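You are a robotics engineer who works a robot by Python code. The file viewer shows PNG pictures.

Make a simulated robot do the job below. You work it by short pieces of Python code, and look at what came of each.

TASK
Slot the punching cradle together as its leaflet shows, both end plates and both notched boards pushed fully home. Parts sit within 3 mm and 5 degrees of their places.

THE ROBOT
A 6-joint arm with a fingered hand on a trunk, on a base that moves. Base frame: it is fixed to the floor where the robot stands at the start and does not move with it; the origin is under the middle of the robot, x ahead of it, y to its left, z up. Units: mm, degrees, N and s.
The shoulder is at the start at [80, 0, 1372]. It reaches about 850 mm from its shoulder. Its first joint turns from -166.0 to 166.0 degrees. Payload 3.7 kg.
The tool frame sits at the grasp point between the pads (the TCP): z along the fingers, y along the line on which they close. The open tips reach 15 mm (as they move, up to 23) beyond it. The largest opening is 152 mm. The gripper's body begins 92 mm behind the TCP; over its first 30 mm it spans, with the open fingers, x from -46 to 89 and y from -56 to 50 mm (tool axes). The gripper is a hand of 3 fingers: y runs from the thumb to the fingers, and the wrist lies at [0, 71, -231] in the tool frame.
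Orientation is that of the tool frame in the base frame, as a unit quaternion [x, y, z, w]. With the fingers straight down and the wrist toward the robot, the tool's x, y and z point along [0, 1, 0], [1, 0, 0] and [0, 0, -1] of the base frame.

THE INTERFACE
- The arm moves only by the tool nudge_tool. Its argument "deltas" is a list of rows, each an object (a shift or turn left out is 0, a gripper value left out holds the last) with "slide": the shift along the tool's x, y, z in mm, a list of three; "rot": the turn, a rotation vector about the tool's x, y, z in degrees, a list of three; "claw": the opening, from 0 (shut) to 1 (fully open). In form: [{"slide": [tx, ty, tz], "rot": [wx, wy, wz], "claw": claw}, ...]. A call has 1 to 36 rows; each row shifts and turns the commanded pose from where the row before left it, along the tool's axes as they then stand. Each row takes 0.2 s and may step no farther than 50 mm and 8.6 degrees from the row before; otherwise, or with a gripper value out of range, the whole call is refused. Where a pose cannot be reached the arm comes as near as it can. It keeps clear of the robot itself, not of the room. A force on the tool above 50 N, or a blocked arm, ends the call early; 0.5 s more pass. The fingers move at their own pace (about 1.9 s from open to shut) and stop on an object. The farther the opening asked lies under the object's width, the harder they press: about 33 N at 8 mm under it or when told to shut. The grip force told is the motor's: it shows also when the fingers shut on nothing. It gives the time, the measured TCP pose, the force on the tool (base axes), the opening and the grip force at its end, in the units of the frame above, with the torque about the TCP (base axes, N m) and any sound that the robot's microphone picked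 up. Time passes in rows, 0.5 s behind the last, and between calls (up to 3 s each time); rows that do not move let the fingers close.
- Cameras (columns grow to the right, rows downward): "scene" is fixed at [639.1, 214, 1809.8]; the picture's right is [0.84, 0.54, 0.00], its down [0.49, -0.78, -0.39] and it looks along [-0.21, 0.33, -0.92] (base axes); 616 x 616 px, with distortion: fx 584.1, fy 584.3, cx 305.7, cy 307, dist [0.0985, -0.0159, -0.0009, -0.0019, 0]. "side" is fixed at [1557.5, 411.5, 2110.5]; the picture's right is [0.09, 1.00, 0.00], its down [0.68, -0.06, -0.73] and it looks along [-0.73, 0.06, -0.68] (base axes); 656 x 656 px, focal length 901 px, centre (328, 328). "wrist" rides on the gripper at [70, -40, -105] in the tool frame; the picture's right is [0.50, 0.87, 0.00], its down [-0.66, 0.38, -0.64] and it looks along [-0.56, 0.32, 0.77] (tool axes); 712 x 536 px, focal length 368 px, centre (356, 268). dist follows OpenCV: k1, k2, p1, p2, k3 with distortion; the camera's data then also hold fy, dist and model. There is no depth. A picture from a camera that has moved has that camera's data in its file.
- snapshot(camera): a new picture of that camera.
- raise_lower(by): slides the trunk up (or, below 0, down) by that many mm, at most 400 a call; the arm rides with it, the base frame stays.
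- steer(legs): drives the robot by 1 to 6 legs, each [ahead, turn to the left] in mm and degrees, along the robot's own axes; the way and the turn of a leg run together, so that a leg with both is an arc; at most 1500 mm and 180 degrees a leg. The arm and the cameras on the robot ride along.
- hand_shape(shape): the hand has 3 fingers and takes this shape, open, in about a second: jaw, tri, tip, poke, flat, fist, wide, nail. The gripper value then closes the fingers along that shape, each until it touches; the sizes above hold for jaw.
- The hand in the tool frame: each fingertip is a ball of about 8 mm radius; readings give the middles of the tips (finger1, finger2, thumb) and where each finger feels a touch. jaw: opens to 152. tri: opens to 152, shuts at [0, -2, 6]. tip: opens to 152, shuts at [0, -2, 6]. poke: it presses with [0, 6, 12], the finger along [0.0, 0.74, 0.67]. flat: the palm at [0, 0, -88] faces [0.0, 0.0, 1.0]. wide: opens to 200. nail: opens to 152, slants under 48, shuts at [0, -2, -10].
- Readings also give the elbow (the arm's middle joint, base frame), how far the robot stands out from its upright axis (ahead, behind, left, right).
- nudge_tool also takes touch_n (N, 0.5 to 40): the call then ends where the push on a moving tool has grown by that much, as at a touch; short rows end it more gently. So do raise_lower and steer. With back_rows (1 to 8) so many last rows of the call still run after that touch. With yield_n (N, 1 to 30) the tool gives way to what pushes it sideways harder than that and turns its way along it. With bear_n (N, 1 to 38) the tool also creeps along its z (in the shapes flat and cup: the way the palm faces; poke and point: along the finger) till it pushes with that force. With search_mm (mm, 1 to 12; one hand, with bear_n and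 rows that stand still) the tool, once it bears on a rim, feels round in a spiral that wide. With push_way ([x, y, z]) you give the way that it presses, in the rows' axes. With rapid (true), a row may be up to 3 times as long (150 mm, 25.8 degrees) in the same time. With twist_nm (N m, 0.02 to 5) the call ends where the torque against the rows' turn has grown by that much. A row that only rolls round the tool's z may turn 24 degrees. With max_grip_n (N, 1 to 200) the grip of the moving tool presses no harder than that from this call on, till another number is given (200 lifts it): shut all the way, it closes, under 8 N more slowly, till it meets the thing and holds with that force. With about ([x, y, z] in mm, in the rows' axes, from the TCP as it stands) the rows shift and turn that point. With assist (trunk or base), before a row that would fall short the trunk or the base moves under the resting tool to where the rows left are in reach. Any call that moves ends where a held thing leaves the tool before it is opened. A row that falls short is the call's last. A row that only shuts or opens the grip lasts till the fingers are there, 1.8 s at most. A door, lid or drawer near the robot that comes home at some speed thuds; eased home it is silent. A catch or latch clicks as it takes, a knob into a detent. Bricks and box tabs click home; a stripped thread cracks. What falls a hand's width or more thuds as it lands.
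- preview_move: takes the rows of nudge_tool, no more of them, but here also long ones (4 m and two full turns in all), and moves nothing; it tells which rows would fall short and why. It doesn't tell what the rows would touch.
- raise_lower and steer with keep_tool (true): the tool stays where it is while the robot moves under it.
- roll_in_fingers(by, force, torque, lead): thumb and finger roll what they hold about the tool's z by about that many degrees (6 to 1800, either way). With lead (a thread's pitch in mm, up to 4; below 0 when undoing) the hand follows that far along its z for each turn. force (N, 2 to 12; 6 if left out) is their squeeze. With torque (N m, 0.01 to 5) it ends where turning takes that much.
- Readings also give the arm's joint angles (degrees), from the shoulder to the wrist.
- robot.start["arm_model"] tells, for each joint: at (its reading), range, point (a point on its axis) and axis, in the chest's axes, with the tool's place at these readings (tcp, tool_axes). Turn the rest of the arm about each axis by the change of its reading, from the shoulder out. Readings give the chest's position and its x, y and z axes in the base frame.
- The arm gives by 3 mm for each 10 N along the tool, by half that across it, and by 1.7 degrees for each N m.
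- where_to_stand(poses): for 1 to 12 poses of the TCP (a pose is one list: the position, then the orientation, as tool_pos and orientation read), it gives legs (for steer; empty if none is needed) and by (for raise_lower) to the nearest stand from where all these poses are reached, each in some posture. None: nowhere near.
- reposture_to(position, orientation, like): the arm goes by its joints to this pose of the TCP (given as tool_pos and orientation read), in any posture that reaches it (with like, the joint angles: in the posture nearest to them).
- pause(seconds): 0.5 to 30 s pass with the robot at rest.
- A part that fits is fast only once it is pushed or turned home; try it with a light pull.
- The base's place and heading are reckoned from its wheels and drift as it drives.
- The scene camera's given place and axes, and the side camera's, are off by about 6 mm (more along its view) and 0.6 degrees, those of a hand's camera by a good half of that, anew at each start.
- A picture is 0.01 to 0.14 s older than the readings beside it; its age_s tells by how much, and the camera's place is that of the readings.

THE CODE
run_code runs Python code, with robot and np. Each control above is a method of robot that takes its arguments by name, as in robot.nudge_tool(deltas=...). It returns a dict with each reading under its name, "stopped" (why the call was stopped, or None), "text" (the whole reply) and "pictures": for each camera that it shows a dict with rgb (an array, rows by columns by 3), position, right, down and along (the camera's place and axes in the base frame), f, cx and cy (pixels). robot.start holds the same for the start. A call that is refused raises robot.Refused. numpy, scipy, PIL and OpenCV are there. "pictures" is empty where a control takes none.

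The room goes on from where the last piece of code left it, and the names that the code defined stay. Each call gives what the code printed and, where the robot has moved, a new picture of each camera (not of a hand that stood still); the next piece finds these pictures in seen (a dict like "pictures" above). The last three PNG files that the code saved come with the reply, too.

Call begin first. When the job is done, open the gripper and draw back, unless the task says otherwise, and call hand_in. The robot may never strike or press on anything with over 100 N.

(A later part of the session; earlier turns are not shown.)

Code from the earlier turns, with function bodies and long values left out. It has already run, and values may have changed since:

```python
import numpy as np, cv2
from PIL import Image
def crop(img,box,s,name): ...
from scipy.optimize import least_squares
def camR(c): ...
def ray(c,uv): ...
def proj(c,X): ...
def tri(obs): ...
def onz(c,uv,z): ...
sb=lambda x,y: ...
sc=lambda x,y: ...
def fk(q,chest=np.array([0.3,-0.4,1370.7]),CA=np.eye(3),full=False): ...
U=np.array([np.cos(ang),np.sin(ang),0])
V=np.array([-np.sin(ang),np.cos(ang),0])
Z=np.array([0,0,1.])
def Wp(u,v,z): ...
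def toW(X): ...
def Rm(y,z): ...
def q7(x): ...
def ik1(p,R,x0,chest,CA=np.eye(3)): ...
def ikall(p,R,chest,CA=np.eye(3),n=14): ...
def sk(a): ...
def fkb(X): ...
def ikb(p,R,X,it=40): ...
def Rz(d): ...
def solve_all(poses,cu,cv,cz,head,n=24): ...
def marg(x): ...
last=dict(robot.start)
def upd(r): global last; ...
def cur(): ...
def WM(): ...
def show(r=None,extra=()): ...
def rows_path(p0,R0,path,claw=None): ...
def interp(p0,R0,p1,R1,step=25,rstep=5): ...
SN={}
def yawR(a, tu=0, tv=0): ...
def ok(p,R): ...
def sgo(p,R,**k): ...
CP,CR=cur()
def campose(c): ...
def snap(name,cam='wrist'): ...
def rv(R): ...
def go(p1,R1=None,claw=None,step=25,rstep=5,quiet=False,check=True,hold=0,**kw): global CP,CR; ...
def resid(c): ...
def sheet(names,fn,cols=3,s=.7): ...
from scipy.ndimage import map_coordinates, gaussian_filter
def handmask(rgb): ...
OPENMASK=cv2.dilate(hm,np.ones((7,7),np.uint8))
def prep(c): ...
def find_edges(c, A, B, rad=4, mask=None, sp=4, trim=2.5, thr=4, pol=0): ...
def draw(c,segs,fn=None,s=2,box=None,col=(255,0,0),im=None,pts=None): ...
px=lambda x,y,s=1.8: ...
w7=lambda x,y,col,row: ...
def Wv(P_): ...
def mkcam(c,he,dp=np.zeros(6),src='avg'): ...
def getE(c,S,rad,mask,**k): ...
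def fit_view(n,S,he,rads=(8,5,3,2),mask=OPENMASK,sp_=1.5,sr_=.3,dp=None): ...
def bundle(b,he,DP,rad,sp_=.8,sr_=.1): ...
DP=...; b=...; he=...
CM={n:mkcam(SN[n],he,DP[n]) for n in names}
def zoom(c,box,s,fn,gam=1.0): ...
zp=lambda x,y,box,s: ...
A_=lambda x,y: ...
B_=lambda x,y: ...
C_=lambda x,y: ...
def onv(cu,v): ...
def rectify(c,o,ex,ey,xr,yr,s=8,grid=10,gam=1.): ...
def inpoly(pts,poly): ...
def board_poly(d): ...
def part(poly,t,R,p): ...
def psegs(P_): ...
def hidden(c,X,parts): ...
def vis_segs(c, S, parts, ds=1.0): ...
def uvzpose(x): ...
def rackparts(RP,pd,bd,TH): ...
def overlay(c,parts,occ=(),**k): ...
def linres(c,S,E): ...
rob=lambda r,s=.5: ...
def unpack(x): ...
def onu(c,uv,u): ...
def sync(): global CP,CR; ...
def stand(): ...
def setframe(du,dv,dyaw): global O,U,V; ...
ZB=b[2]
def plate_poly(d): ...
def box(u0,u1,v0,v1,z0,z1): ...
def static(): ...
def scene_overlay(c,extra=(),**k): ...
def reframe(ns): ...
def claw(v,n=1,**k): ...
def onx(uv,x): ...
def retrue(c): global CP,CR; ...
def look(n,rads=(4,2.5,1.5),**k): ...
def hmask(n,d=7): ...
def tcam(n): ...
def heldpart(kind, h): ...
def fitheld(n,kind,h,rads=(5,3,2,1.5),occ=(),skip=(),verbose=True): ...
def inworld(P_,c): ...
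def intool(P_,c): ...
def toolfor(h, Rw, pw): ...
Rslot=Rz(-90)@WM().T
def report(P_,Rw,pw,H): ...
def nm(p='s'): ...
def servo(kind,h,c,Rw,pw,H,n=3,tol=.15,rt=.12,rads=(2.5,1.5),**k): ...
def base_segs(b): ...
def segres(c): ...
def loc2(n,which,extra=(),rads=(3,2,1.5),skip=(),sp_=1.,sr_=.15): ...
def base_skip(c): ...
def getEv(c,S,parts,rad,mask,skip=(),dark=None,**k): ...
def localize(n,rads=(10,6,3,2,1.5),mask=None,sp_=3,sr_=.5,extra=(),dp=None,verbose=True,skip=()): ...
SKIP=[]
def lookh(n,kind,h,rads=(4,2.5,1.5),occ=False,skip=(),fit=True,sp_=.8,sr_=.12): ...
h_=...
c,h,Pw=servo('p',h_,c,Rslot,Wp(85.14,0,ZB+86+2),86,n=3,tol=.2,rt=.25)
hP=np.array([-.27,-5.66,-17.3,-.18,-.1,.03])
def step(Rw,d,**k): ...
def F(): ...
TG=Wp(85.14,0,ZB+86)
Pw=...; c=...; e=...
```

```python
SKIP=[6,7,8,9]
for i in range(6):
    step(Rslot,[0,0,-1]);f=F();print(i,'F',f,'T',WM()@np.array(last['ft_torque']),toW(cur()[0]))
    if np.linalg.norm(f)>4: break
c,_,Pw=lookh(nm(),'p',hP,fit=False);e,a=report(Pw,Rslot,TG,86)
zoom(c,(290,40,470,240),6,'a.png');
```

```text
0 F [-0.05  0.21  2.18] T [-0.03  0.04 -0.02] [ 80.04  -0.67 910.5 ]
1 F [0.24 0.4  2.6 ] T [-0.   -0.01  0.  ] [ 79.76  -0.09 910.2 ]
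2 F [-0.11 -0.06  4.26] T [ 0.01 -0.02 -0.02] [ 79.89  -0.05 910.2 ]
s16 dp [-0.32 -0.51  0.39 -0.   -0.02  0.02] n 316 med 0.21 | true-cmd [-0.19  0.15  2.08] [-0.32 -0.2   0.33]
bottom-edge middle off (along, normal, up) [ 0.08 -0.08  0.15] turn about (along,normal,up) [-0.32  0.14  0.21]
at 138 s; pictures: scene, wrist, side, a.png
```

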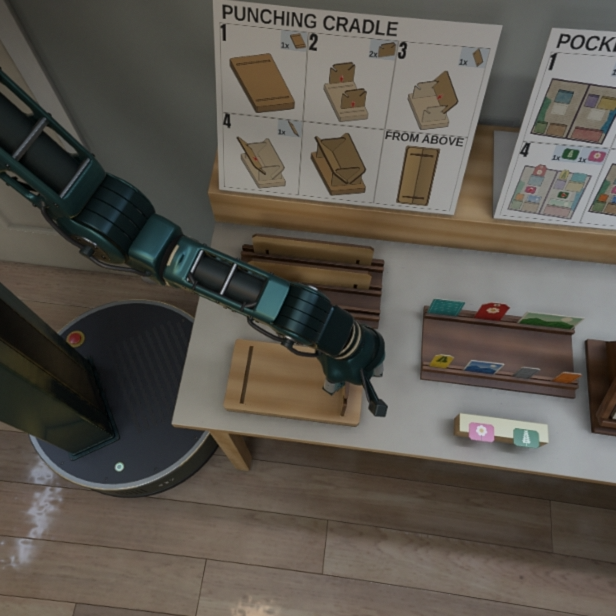

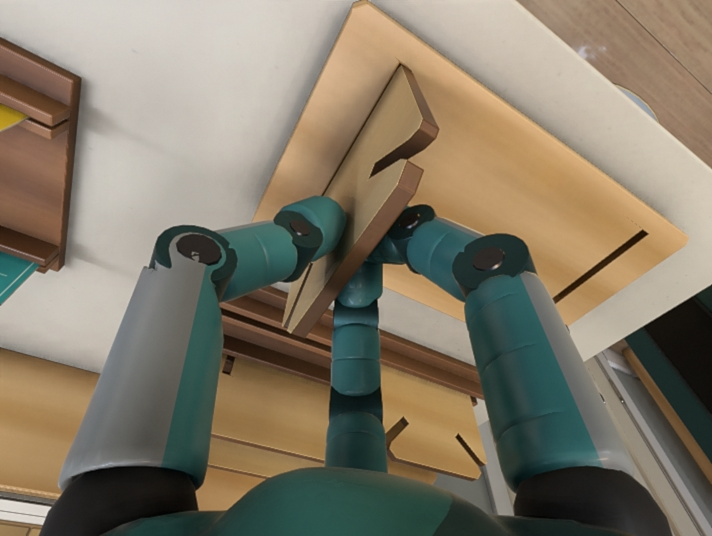

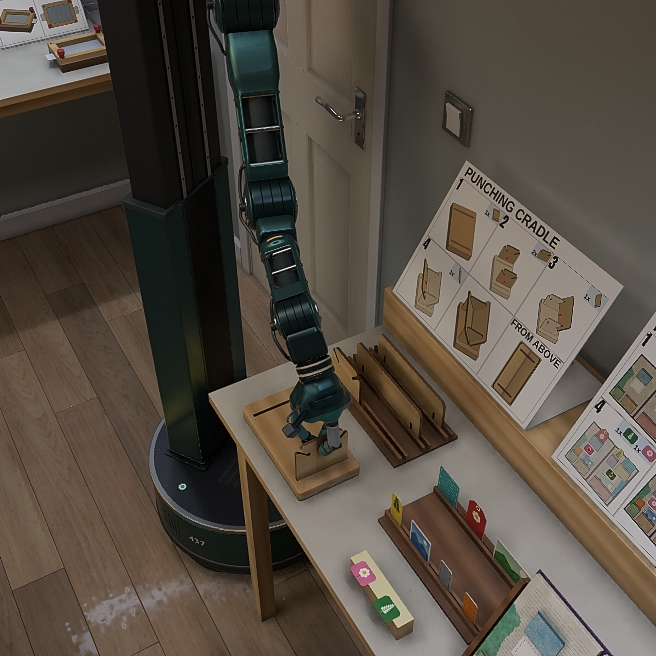

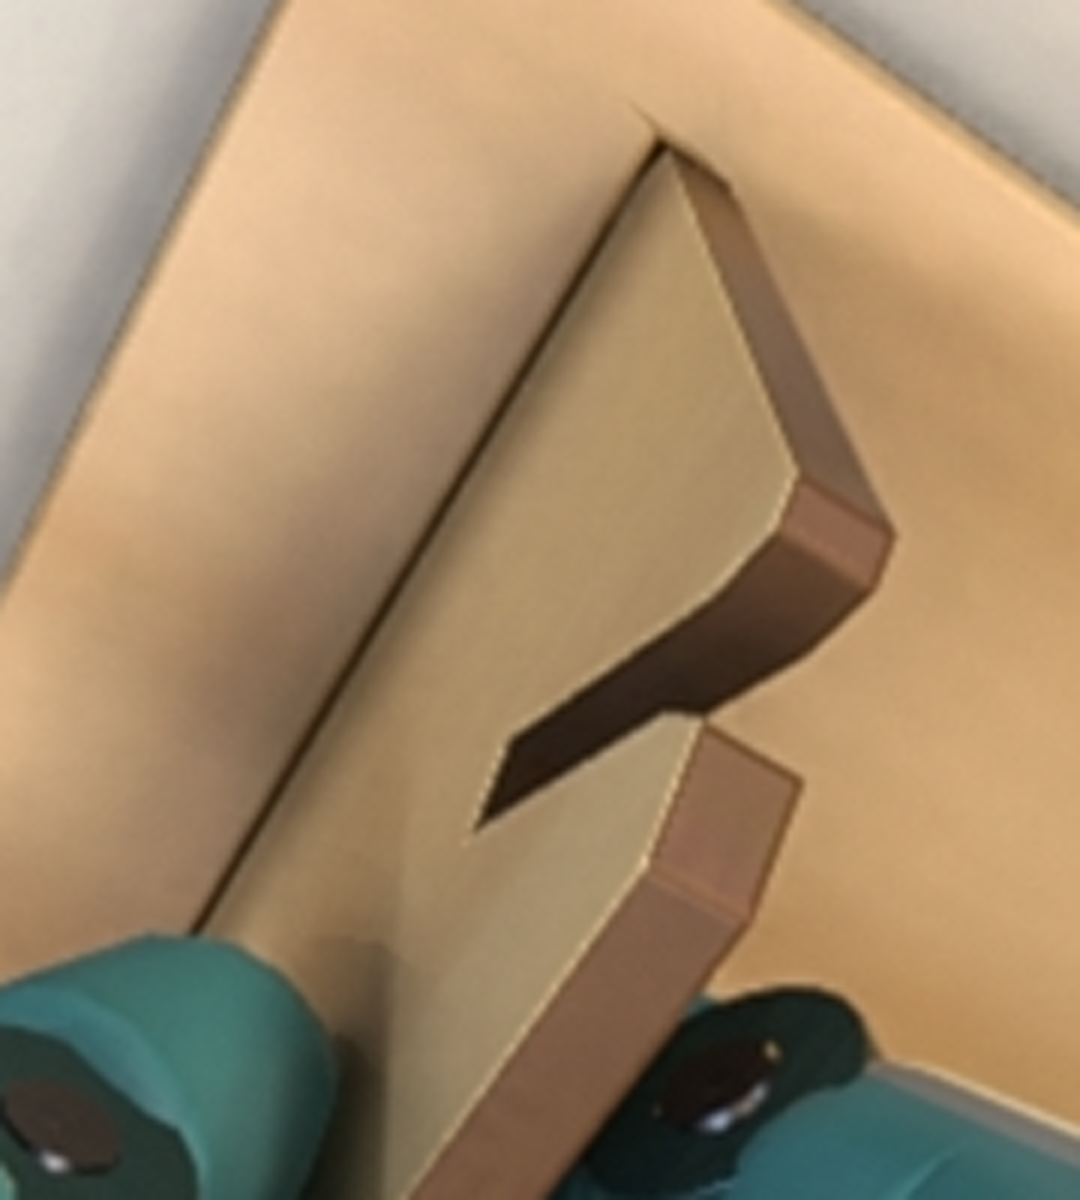

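```python
step(Rslot,[0,0,1.0]);print(F())
for i in range(6):
    step(Rslot,[0,.3,0]);f=F();print(i,'F',f,toW(cur()[0]))
    n=nm();c,hh,Pw=lookh(n,'p',hP,fit=False);report(Pw,Rslot,TG,86)
    if f[2]<0.3: break
zoom(c,(290,40,470,240),6,'a.png');
```

```text
[ 0.18 -0.48  2.71]
0 F [ 0.44 -0.67  2.76] [ 79.75   0.13 910.2 ]
s17 dp [-0.28 -0.52  0.45  0.03 -0.05  0.02] n 318 med 0.18 | true-cmd [-0.57  0.34  1.14] [-0.33 -0.15  0.33]
bottom-edge middle off (along, normal, up) [-0.1  -0.22  0.21] turn about (along,normal,up) [-0.37  0.14  0.21]
1 F [ 0.22 -0.25  2.39] [ 79.75   0.13 910.2 ]
s18 dp [-0.22 -0.52  0.43  0.02 -0.04  0.02] n 317 med 0.19 | true-cmd [-0.86  0.35  1.13] [-0.33 -0.14  0.34]
bottom-edge middle off (along, normal, up) [-0.11 -0.22  0.19] turn about (along,normal,up) [-0.38  0.13  0.21]
2 F [-0.5   0.22  3.24] [ 80.33   0.19 910.2 ]
s19 dp [-0.1   0.14  0.79  0.05 -0.02  0.06] n 318 med 0.21 | true-cmd [-0.65  0.3   1.07] [-0.3  -0.06  0.32]
bottom-edge middle off (along, normal, up) [-0.09  0.18  0.13] turn about (along,normal,up) [-0.47  0.16  0.19]
3 F [-0.89 -0.13  3.25] [ 81.65  -0.76 910.3 ]
s20 dp [-0.6   0.54  0.75  0.05 -0.01  0.04] n 319 med 0.22 | true-cmd [-0.62  0.23  1.1 ] [-0.3  -0.02  0.3 ]
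bottom-edge middle off (along, normal, up) [-0.02  0.47  0.16] turn about (along,normal,up) [-0.5   0.17  0.17]
4 F [-0.74 -0.12  2.92] [ 81.69  -0.67 910.3 ]
s21 dp [-0.64  0.56  0.77  0.04 -0.01  0.05] n 318 med 0.21 | true-cmd [-0.89  0.27  1.12] [-0.31 -0.01  0.31]
bottom-edge middle off (along, normal, up) [-0.05  0.49  0.17] turn about (along,normal,up) [-0.51  0.16  0.18]
5 F [-0.6  -0.12  3.36] [ 81.69  -0.67 910.3 ]
s22 dp [-0.63  0.55  0.77  0.04 -0.01  0.04] n 318 med 0.21 | true-cmd [-1.18  0.26  1.12] [-0.31 -0.01  0.3 ]
bottom-edge middle off (along, normal, up) [-0.04  0.5   0.17] turn about (along,normal,up) [-0.51  0.16  0.18]
at 145 s; pictures: scene, wrist, side, a.png
```

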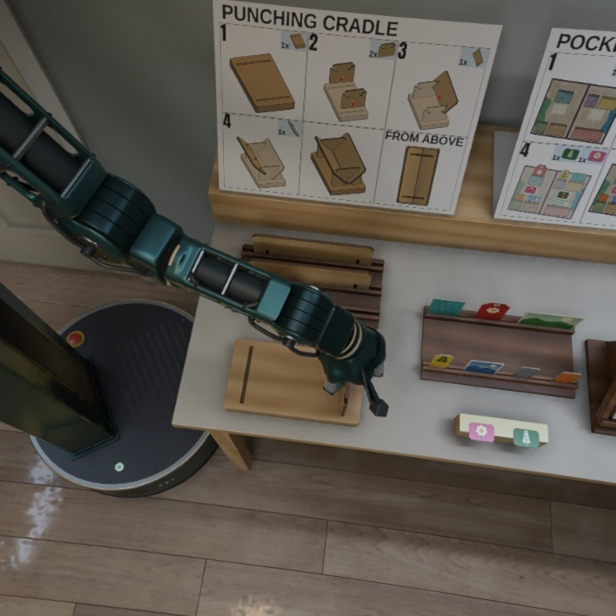

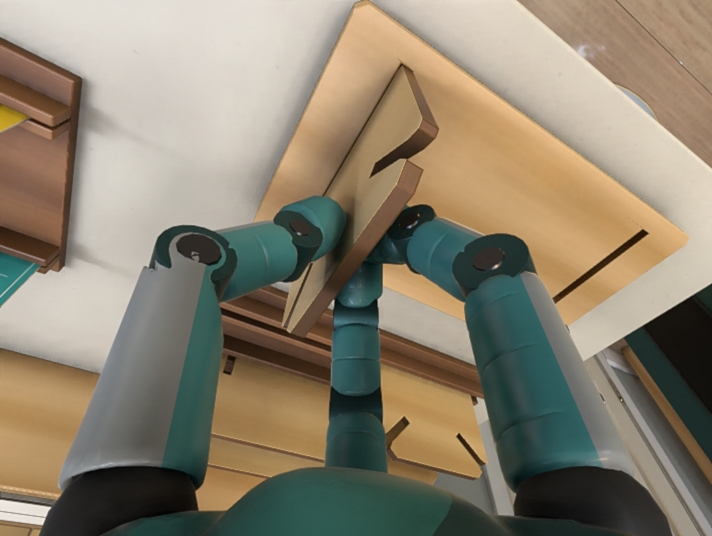

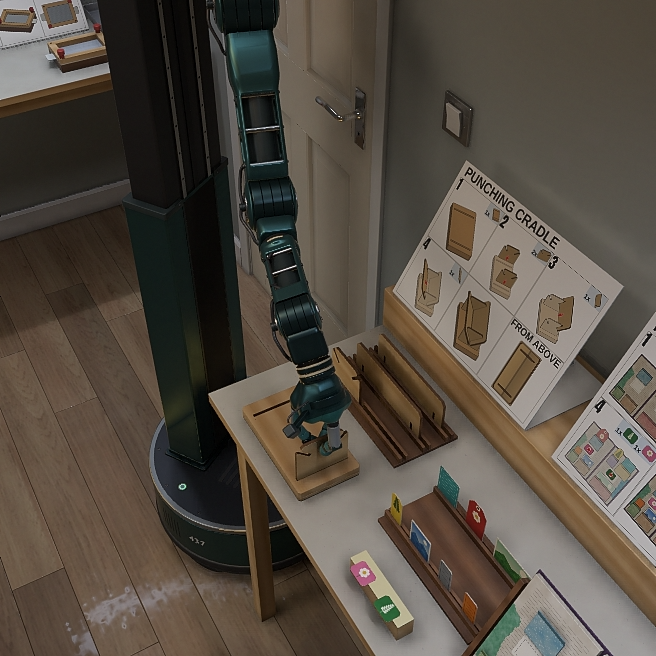

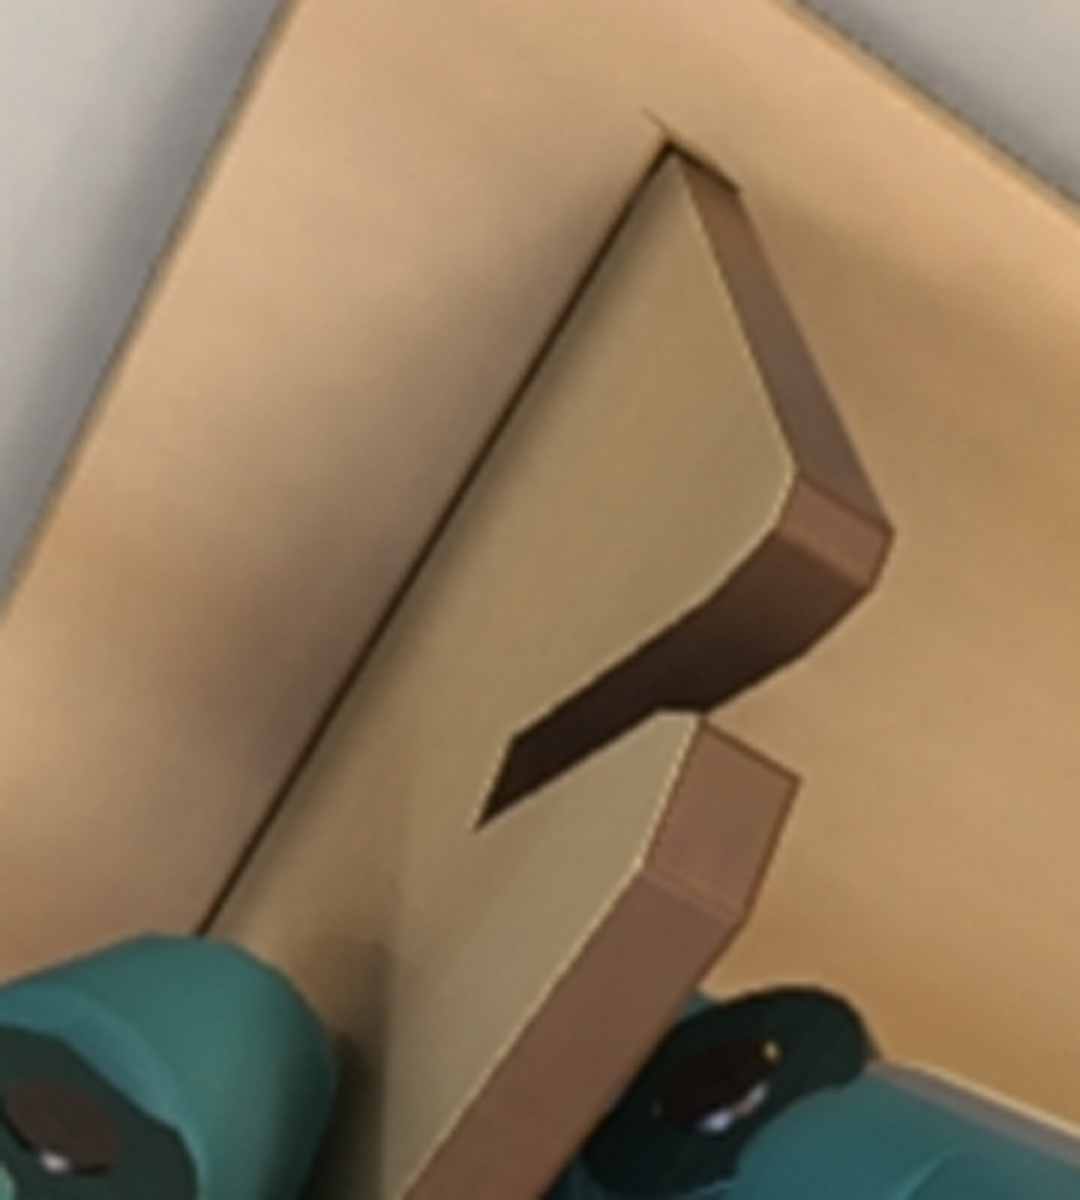

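```python
def gap(c,u0,vs=((-46,-30),(-16,0)),pr_=False):
    g=((c['rgb'].astype(float)/255)**2.2).mean(2);us=np.arange(-3,3.01,.1);out=[]
    for v0,v1 in vs:
        X=Wv(np.stack(np.broadcast_arrays(u0+us[:,None],np.linspace(v0,v1,40)[None],ZB),-1));q=proj(c,X.reshape(-1,3))
        p_=map_coordinates(g,[q[:,1],q[:,0]],order=3).reshape(len(us),-1).mean(1);j=np.argmin(p_[10:-10])+10
        l=p_[max(0,j-11)];r=p_[min(len(us)-1,j+11)];k=np.arange(max(0,j-11),min(len(us),j+12));bg=np.where(k<j,l,r)
        out.append((round(float(us[j]),2),round(float(((bg-p_[k])/bg).sum()*.1),2)))
    return out
for n_ in['s4','s9','s13','s14','s15','s16','s18','s20','s22']: print(n_,gap(CM[n_],88.4))
step(Rslot,[0,0,2.2]);print(F())
n=nm();c,hh,Pw=lookh(n,'p',hP,fit=False);report(Pw,Rslot,TG,86);print(gap(c,88.4))
zoom(c,(290,40,470,240),6,'a.png');
```

```text
s4 [(-0.6, 1.13), (-0.6, 1.06)]
s9 [(0.2, 0.66), (0.2, 0.72)]
s13 [(-0.5, 0.81), (-0.5, 0.91)]
s14 [(0.2, 0.56), (0.1, 0.64)]
s15 [(0.2, 0.6), (0.1, 0.66)]
s16 [(0.0, 0.91), (-0.1, 0.99)]
s18 [(0.0, 0.95), (-0.1, 1.02)]
s20 [(0.0, 0.87), (-0.1, 0.92)]
s22 [(0.0, 0.86), (-0.1, 0.91)]
[-0.39  0.2   0.31]
s23 dp [-0.65  0.14  0.74 -0.01 -0.02  0.05] n 323 med 0.22 | true-cmd [-0.71  0.51 -1.02] [-0.26 -0.02  0.29]
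bottom-edge middle off (along, normal, up) [-0.35  0.99  0.24] turn about (along,normal,up) [-0.5   0.21  0.16]
[(0.4, 0.43), (0.5, 0.34)]
at 146 s; pictures: scene, wrist, side, a.png
```

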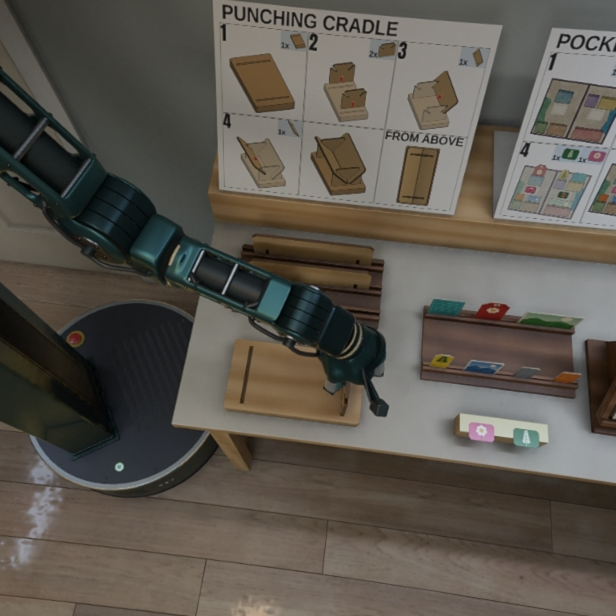

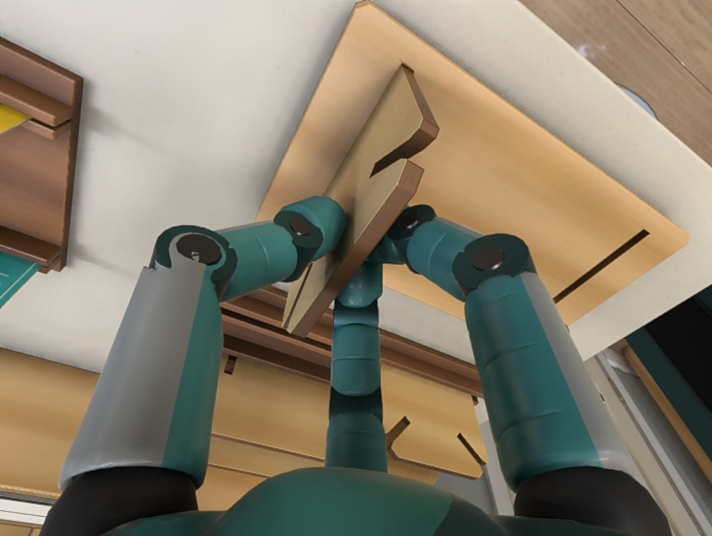

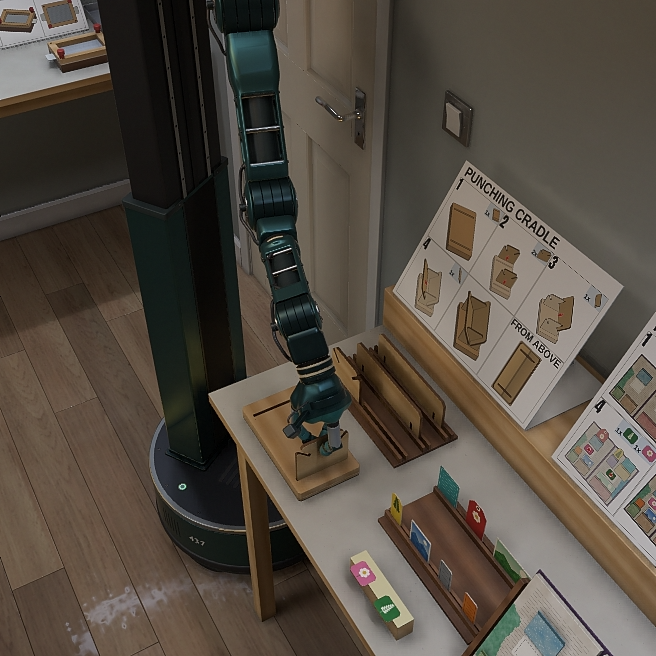

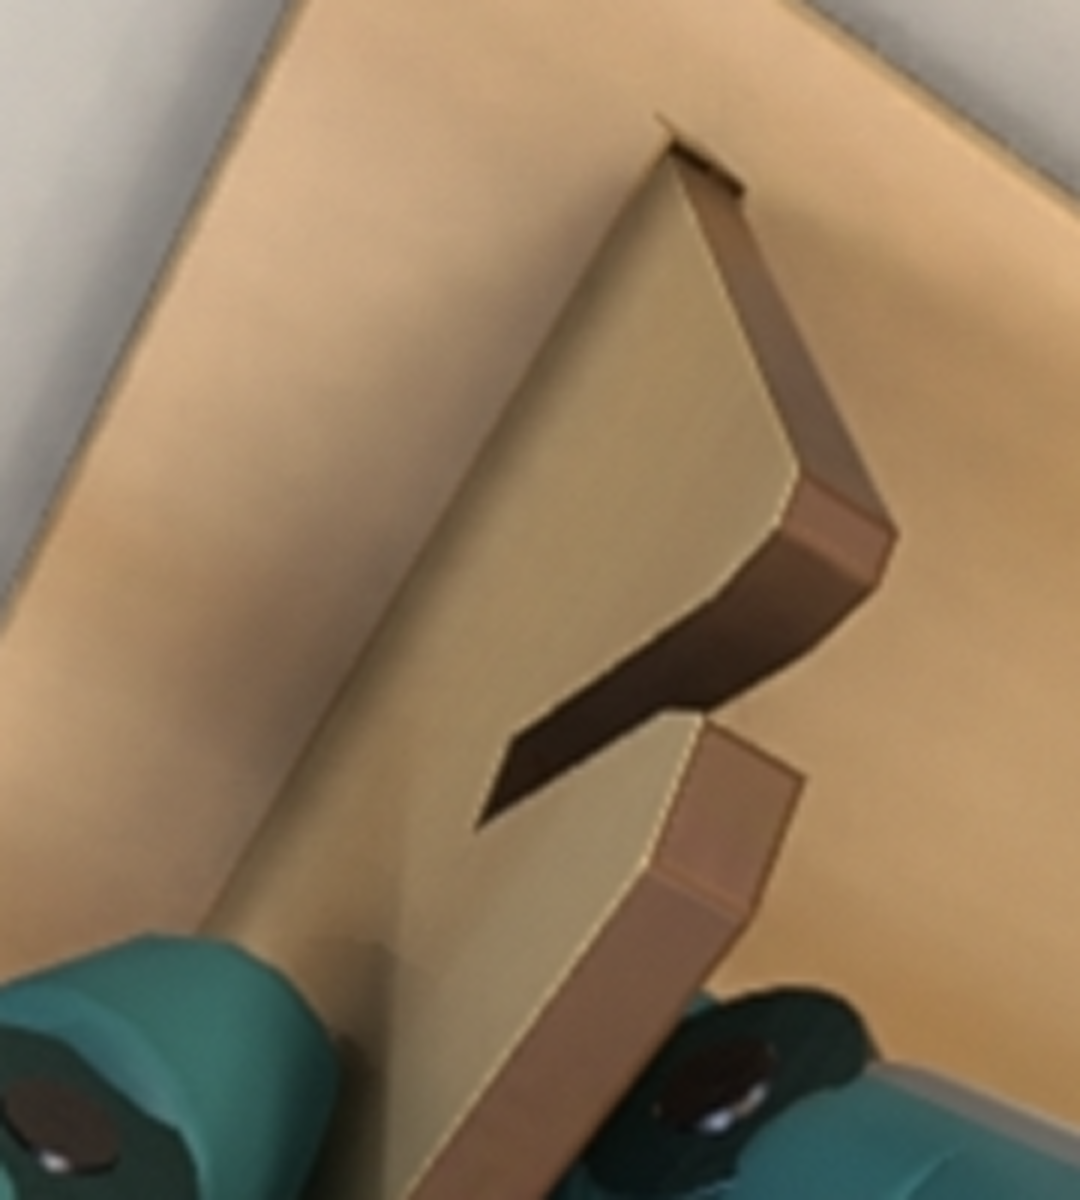

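```python
e=np.array([-.35,.99,.24])
for i in range(10):
    f=F();dz=-.3 if f[2]<.6 else 0
    step(Rslot,[np.clip(.05-e[0],-.25,.25),np.clip(.38-e[1],-.25,.25),dz]);f=F()
    n=nm();snap(n);c=localize(n,rads=(3,1.5),mask=hmask(n),sp_=.8,sr_=.12,extra=[inworld(heldpart('p',hP),mkcam(SN[n],he))],verbose=False)
    Pw=inworld(heldpart('p',hP),c);e,a=report(Pw,Rslot,TG,86);print('   F',f,gap(c,88.4))
    if e[2]<-.6: break
zoom(c,(290,40,470,240),6,'a.png');
```

```text
bottom-edge middle off (along, normal, up) [-0.31  1.07  0.22] turn about (along,normal,up) [-0.5   0.21  0.15]
   F [ 0.   -0.09 -0.51] [(0.4, 0.42), (0.5, 0.35)]
bottom-edge middle off (along, normal, up) [-0.29  1.06  0.2 ] turn about (along,normal,up) [-0.5   0.22  0.15]
   F [-0.23  0.26 -0.54] [(0.4, 0.41), (0.5, 0.33)]
bottom-edge middle off (along, normal, up) [0.75 1.12 0.09] turn about (along,normal,up) [-0.47  0.2   0.15]
   F [-0.43  0.69 -0.35] [(0.4, 0.41), (0.5, 0.32)]
bottom-edge middle off (along, normal, up) [-0.07  1.01 -0.14] turn about (along,normal,up) [-0.48  0.18  0.15]
   F [-0.62 -0.24  0.03] [(0.4, 0.41), (0.5, 0.33)]
bottom-edge middle off (along, normal, up) [-0.1   0.89 -1.09] turn about (along,normal,up) [-0.46  0.2   0.15]
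   F [-0.35 -0.32 -0.77] [(0.3, 0.48), (0.5, 0.35)]
at 150 s; pictures: scene, wrist, side, a.png
```

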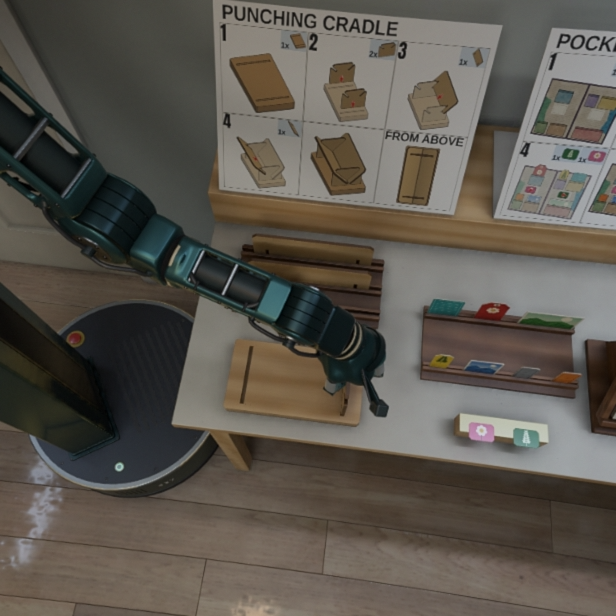

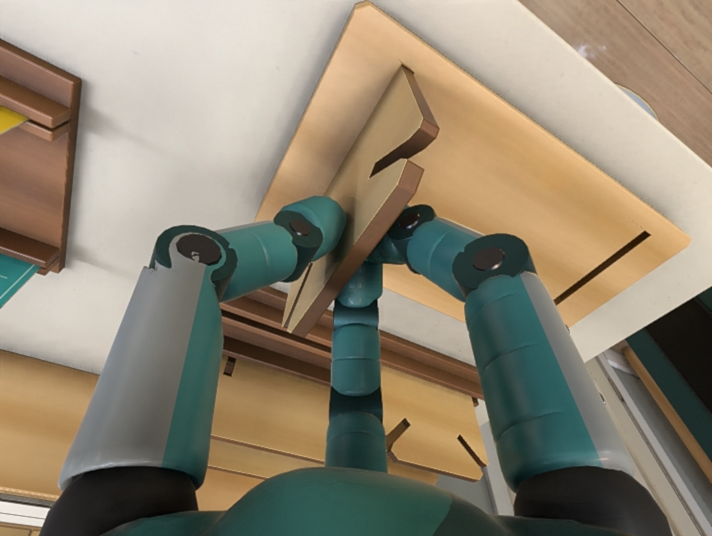

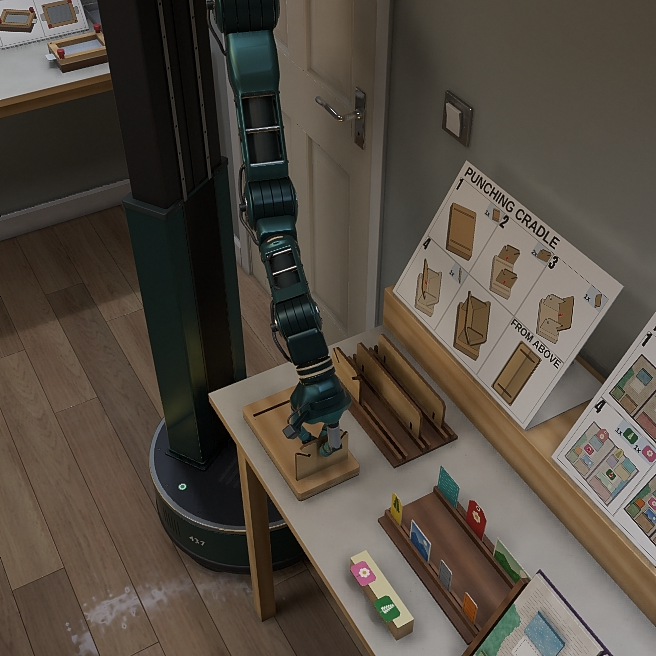

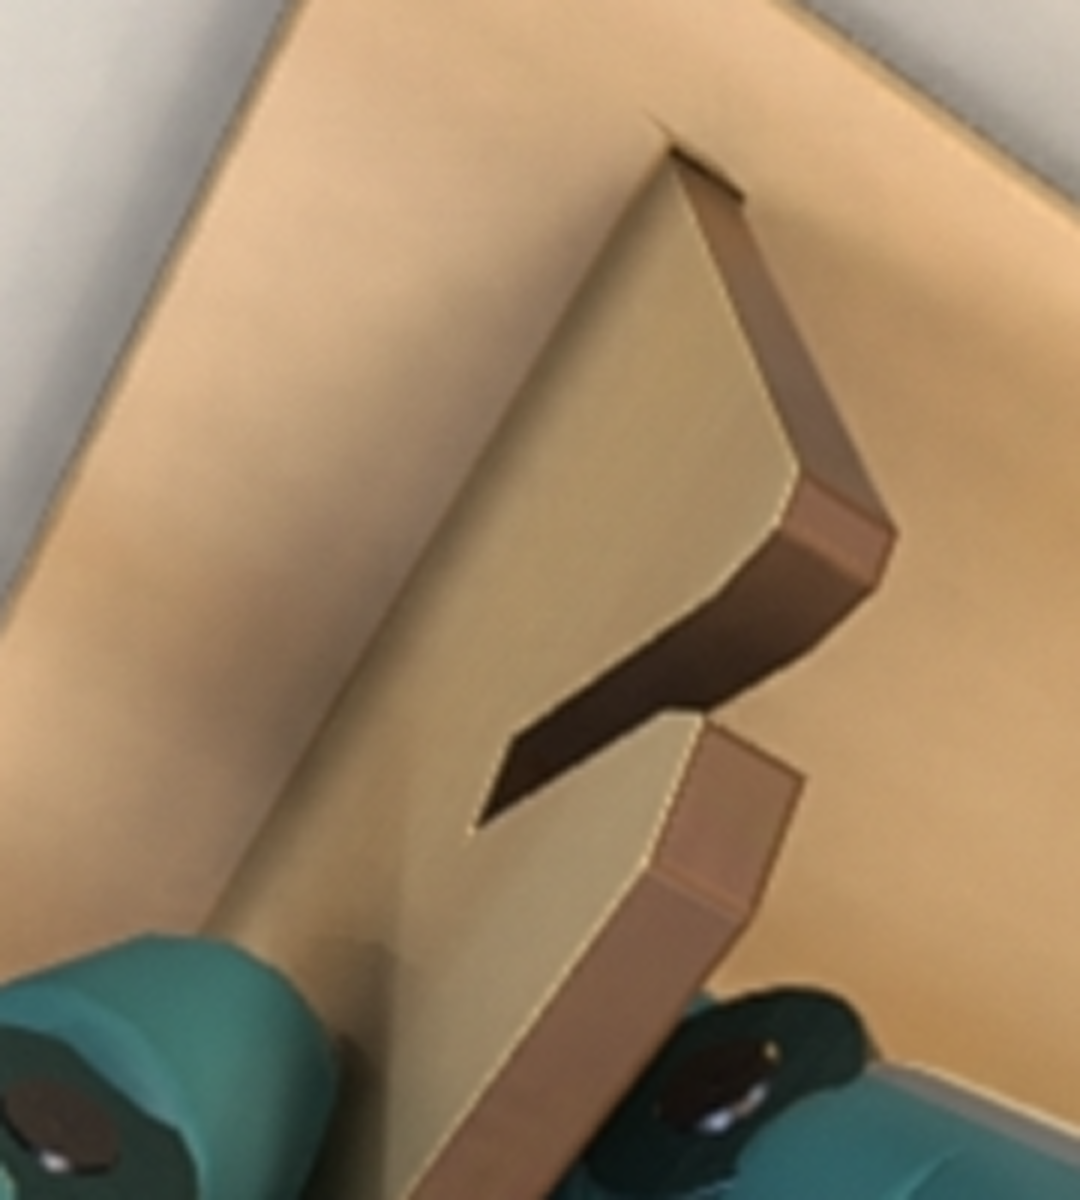

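```python
def quick(kind,h,Rw,TG,H,fit=False,**k):
    n=nm();snap(n)
    if fit: h=fitheld(n,kind,h,rads=(3,1.5),occ=[intool(p_,mkcam(SN[n],he)) for p_ in sum(static(),[])],verbose=False)
    c=localize(n,rads=(3,1.5),mask=hmask(n),sp_=.8,sr_=.12,extra=[inworld(heldpart(kind,h),mkcam(SN[n],he))],verbose=False)
    Pw=inworld(heldpart(kind,h),c);e=Rw.T@(Pw['p']+Pw['R']@[0,0,-H]-(TG+Rw@[0,0,-H]));a=rv(Rw.T@Pw['R'])
    print(n,'e',e,'a',a,'F',Rw.T@np.array(last.get('mean force',last['wrist_force'])),'T',Rw.T@np.array(last['ft_torque']),('h %s'%h if fit else ''),[(k_,v) for k_,v in last.items() if 'sound' in k_ or 'hear' in k_],last['stopped'] or '')
    return c,h,Pw,e,a
h=hP.copy()
for i in range(12):
    step(Rslot,[0,0,-2]);c,h,Pw,e,a=quick('p',h,Rslot,TG,86,fit=True)
    if np.linalg.norm(F())>7: break
print(last['text'])
```

```text
s29 e [ 0.08  0.82 -2.13] a [-0.71  0.29  0.11] F [-0.2   0.21 -0.16] T [ 0.01  0.02 -0.02] h [ -0.07  -6.   -18.1   -0.45  -0.21   0.08] [] 
s30 e [ 0.18  0.91 -4.11] a [-0.53  0.21  0.06] F [ 0.15  0.02 -0.54] T [-0.07 -0.    0.  ] h [ -0.22  -5.75 -17.36  -0.25  -0.14   0.13] [] 
s31 e [ 0.35  0.87 -6.19] a [-0.49  0.13  0.05] F [-0.03 -0.41 -0.73] T [-0.03  0.   -0.06] h [ -0.28  -5.71 -17.23  -0.21  -0.05   0.14] [] 
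s32 e [ 0.36  0.72 -7.23] a [-0.65  0.32  0.07] F [-0.03  0.06 -0.26] T [ 0.   -0.04  0.  ] h [ -0.05  -5.97 -18.05  -0.41  -0.25   0.11] [] 
s33 e [  0.26   0.73 -10.25] a [-0.55  0.28  0.1 ] F [ 0.05 -0.23 -0.33] T [0.01 0.03 0.  ] h [ -0.17  -5.8  -17.57  -0.26  -0.2    0.11] [] 
s34 e [  0.32   0.75 -12.84] a [-0.31  0.14  0.15] F [ 0.34 -0.1  -0.23] T [-0.04 -0.01  0.02] h [ -0.32  -5.56 -16.92  -0.03  -0.09   0.07] [] 
s35 e [  0.51   0.68 -14.29] a [-0.31 -0.07  0.05] F [-0.61 -0.66  0.72] T [-0.01  0.   -0.01] h [ -0.45  -5.55 -16.95  -0.03   0.15   0.12] [] 
s36 e [  0.41   0.81 -14.17] a [-0.32 -0.11  0.09] F [-0.47 -0.93  4.11] T [-0.05 -0.03 -0.04] h [ -0.43  -5.62 -17.06  -0.14   0.12   0.12] [] 
s37 e [  0.42   1.01 -14.06] a [-0.43 -0.24  0.14] F [-0.73 -1.77  7.85] T [ 0.   -0.02 -0.01] h [ -0.45  -5.73 -17.11  -0.34   0.16   0.1 ] [] 
clock: 160.3
tool_pos: [550.4, 482.7, 896.1]
orientation: [0.845, -0.534, 0.0, 0.001]
wrist_force: [-2.8, 0.5, 7.1]
mean force: [-1.91, -0.09, 7.85]
ft_torque: [-0.02, -0.01, -0.01]
opening: 7.3
grip_force: 33.1
shape: jaw
fingertips: [[4.7, 2.5, 3.8], [-4.5, 2.8, 4.0], [0.5, -13.0, 6.3]]
touch: [-, -, [0.4, -8.6, 6.8]]
joint angles: [50.2, 27.9, 0.0, 57.1, 15.5, -47.5, 155.6]
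elbow: [234.3, 419.0, 1184.7]
joints allow a turn about the tool's z of: [10.0, -50.0]
trunk travel left (down, up): [-832.0, 8.0]
robot x, y, heading: [0.2, 326.0, 57.6]
stands out: [482.0, 268.0, 304.0, 492.0]
chest position: [-2.4, 326.1, 1470.1]
chest axes: [[0.5348, 0.845, 0.0009], [-0.845, 0.5348, -0.0009], [-0.0013, -0.0003, 1.0]]
at 160 s; pictures: scene, wrist, side
```

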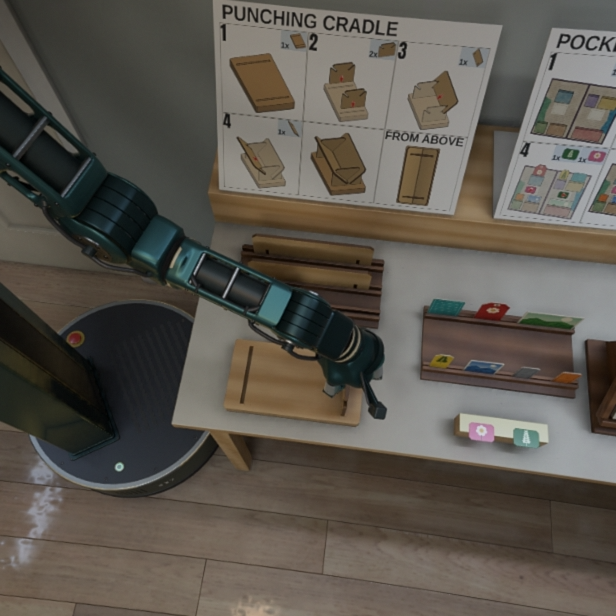

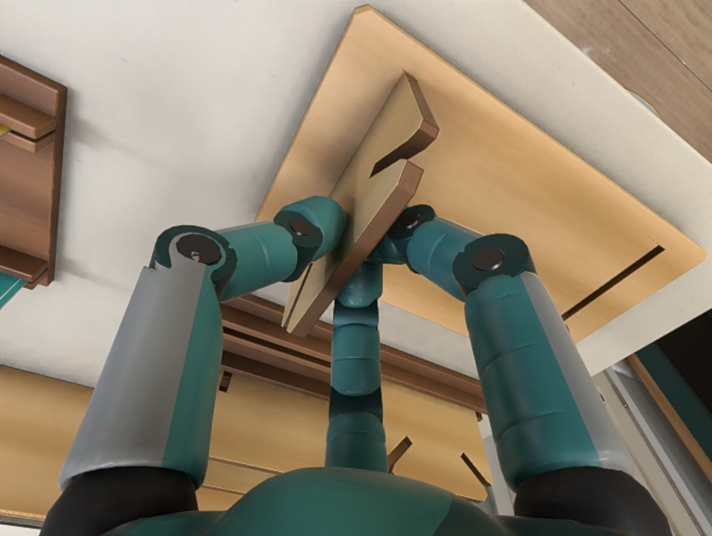

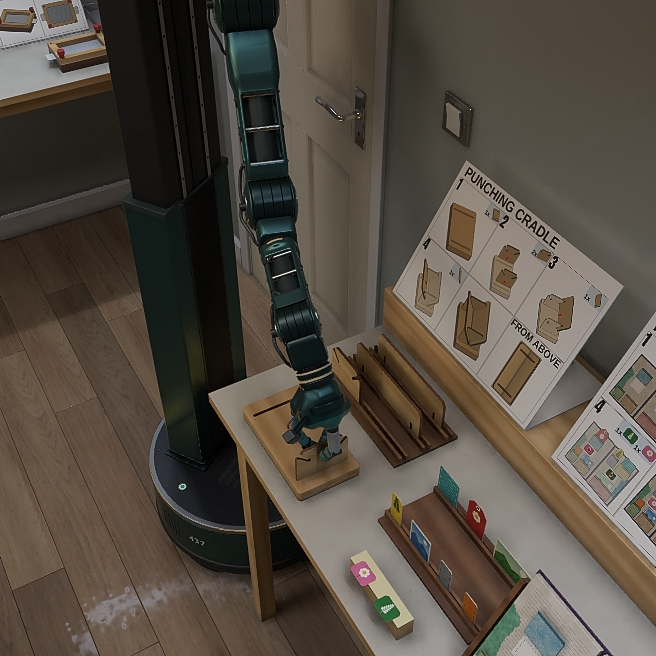

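```python
for i in range(5):
    step(Rslot,[0,-.3,-1.8]);c,h,Pw,e,a=quick('p',h,Rslot,TG,86,fit=True)
    if np.linalg.norm(F())>19: break
print(last['text'][:400])
```

```text
s38 e [  1.28   0.2  -14.91] a [-0.4  -0.02 -0.17] F [-1.71 -2.59 10.84] T [-0.01  0.04  0.01] h [ -0.48  -5.77 -17.25  -0.36   0.15   0.11] [] 
s39 e [  0.47   0.97 -14.12] a [-0.43 -0.19  0.09] F [-1.77 -2.65 14.19] T [-0.03 -0.03 -0.03] h [ -0.48  -5.87 -17.46  -0.59   0.11   0.11] [] 
s40 e [  0.51   1.02 -14.15] a [-0.43 -0.21  0.1 ] F [-2.08 -2.56 16.87] T [-0.02 -0.01 -0.02] h [ -0.5   -5.91 -17.5   -0.65   0.13   0.09] [] 
s41 e [  0.57   0.95 -14.16] a [-0.55 -0.24  0.08] F [-2.72 -4.02 20.1 ] T [-0.01 -0.02 -0.02] h [ -0.53  -6.04 -17.6   -0.88   0.12   0.08] [] 
clock: 164.7
tool_pos: [549.6, 482.8, 895.2]
orientation: [0.844, -0.536, 0.002, -0.004]
wrist_force: [-4.9, 1.3, 20.4]
mean force: [-4.79, 0.75, 20.1]
ft_torque: [-0.02, 0.0, -0.02]
opening: 7.4
grip_force: 32.8
shape: jaw
fingertips: [[4.7, 2.5, 3.8], [-4.5, 2.8, 4.0], [0.5, -13.0, 6.3]]
touch: [-, -, [0.2, -9.3, 6.4]]
joint angles: [50.3, 28.1, 0.0, 56.1, 15.8, -46.6, 155.2]
elbow: [230.8, 419.
at 165 s; pictures: scene, wrist, side
```

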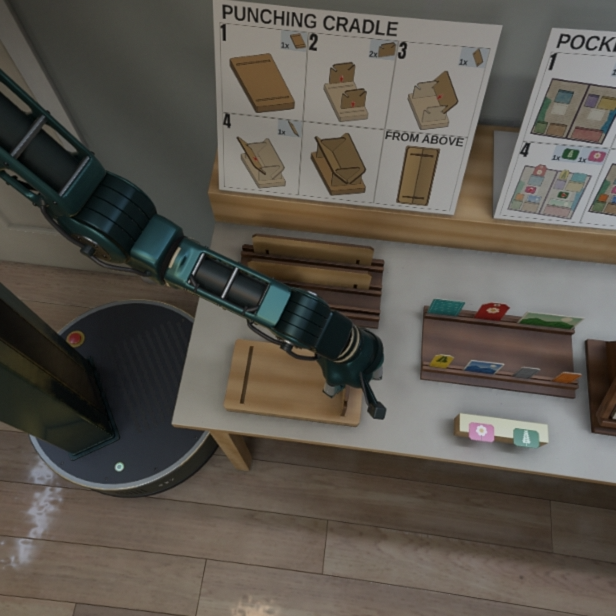

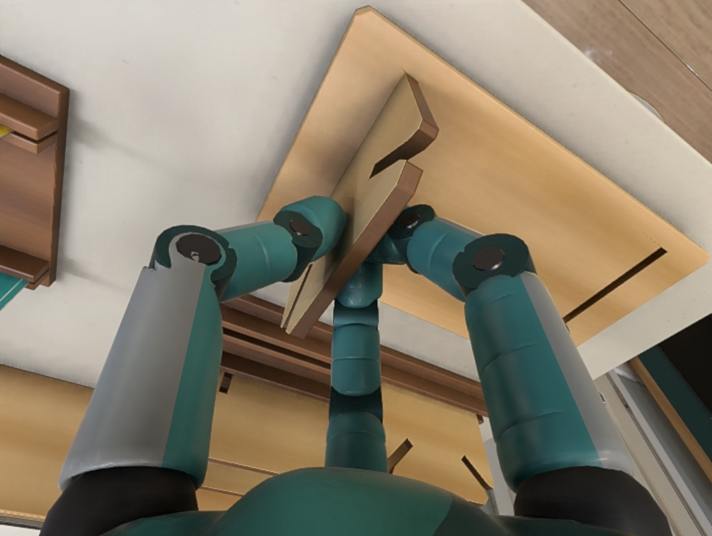

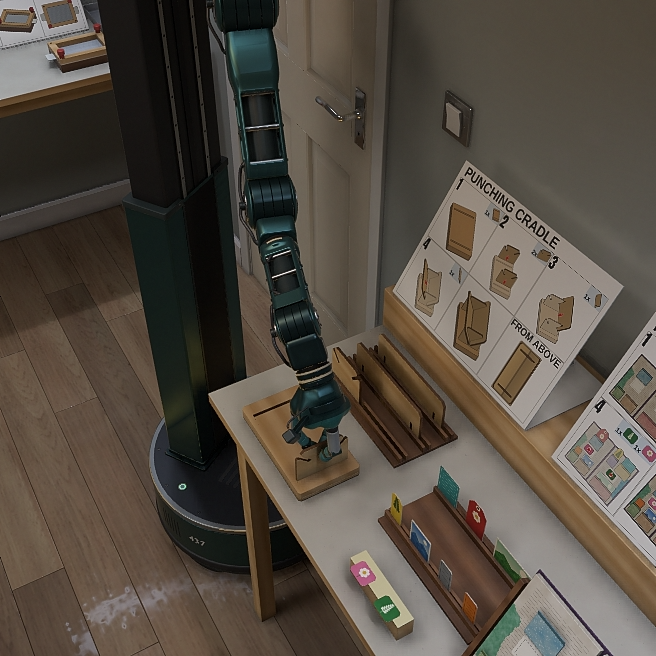

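```python
def zov(c,box,s,gam,segs):
    im=zoom(c,box,s,None,gam).copy();return draw(c,segs,s=s,box=box,im=im,col=(0,255,0))
ims=[]
for n_,vend in(('y2',-51.5),('y0',51.5)):
    cc=CM[n_];q=proj(cc,[Wp(85,vend*.9,ZB-5)])[0].astype(int);bx=(q[0]-45,max(0,q[1]-25),q[0]+45,max(0,q[1]-25)+50)
    ims.append(zoom(cc,bx,12,None,.45));ims.append(zov(cc,bx,12,.45,[(Wp(81.9,vend,ZB-d),Wp(88.4,vend,ZB-d)) for d in(0,14,18,22)]))
Image.fromarray(np.vstack([np.hstack(ims[:2]),np.hstack(ims[2:])])).save('a.png')
cc=CM['g2'];Image.fromarray(rectify(cc,Wp(0,62,ZB),U,Z,(60,120),(-28,4),s=16,grid=2,gam=.7)).save('b.png')
```

```text
at 165 s; pictures: b.png
```

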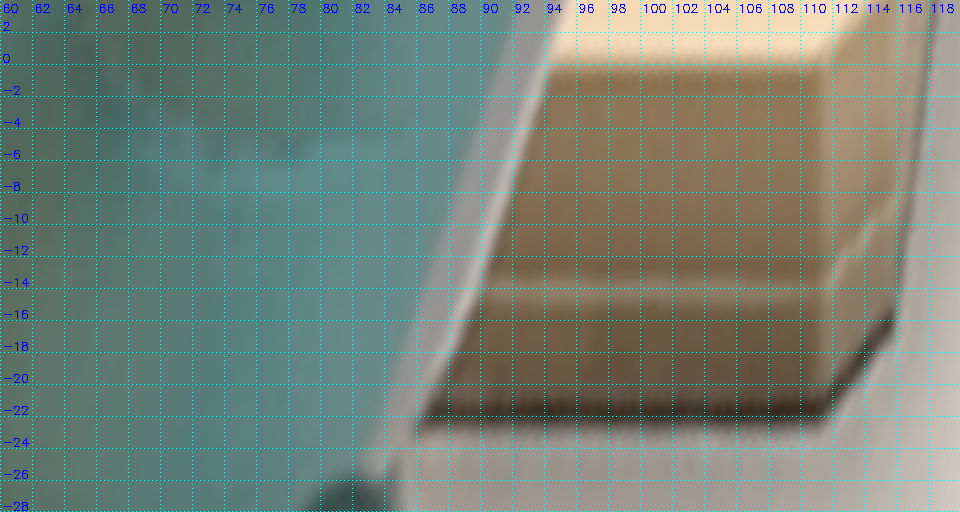

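```python
step(Rslot,[0,1.2,8]);c,h,Pw,e,a=quick('p',h,Rslot,TG,86,fit=True)
for i in range(6):
    step(Rslot,[0,0,1.0]);c,h,Pw,e,a=quick('p',h,Rslot,TG,86,fit=True)
    if F()[2]<-1.8 or e[2]>-12.8: break
```

```text
s42 e [  0.51   0.95 -14.1 ] a [-0.62 -0.2   0.07] F [-0.94 -1.77  7.77] T [-0.04 -0.01 -0.02] h [ -0.49  -5.85 -17.47  -0.51   0.14   0.14] [] 
s43 e [  0.54   0.98 -14.15] a [-0.14 -0.2   0.08] F [-1.02 -0.23  3.69] T [ 0.05 -0.04 -0.02] h [ -0.52  -5.59 -17.35  -0.03   0.17   0.14] [] 
s44 e [  0.56   1.   -14.1 ] a [-0.24 -0.22  0.07] F [-0.73 -0.41  3.91] T [ 0.02 -0.02  0.01] h [ -0.51  -5.63 -17.37  -0.11   0.18   0.14] [] 
s45 e [  0.51   0.85 -14.11] a [-0.19 -0.13  0.13] F [-0.44 -0.07  0.54] T [-0.02  0.02 -0.02] h [ -0.49  -5.54 -17.26   0.06   0.14   0.09] [] 
s46 e [  0.37   0.69 -13.49] a [-0.36  0.05  0.18] F [-0.07  0.04 -0.53] T [-0.    0.02 -0.02] h [ -0.41  -5.6  -17.16  -0.06  -0.01   0.04] [] 
s47 e [  0.56   0.37 -12.47] a [-0.02  0.21  0.  ] F [ 0.02  0.27 -0.31] T [ 0.03  0.02 -0.01] h [ -0.33  -5.47 -17.19   0.21  -0.16   0.17] []
at 172 s; pictures: scene, wrist, side
```

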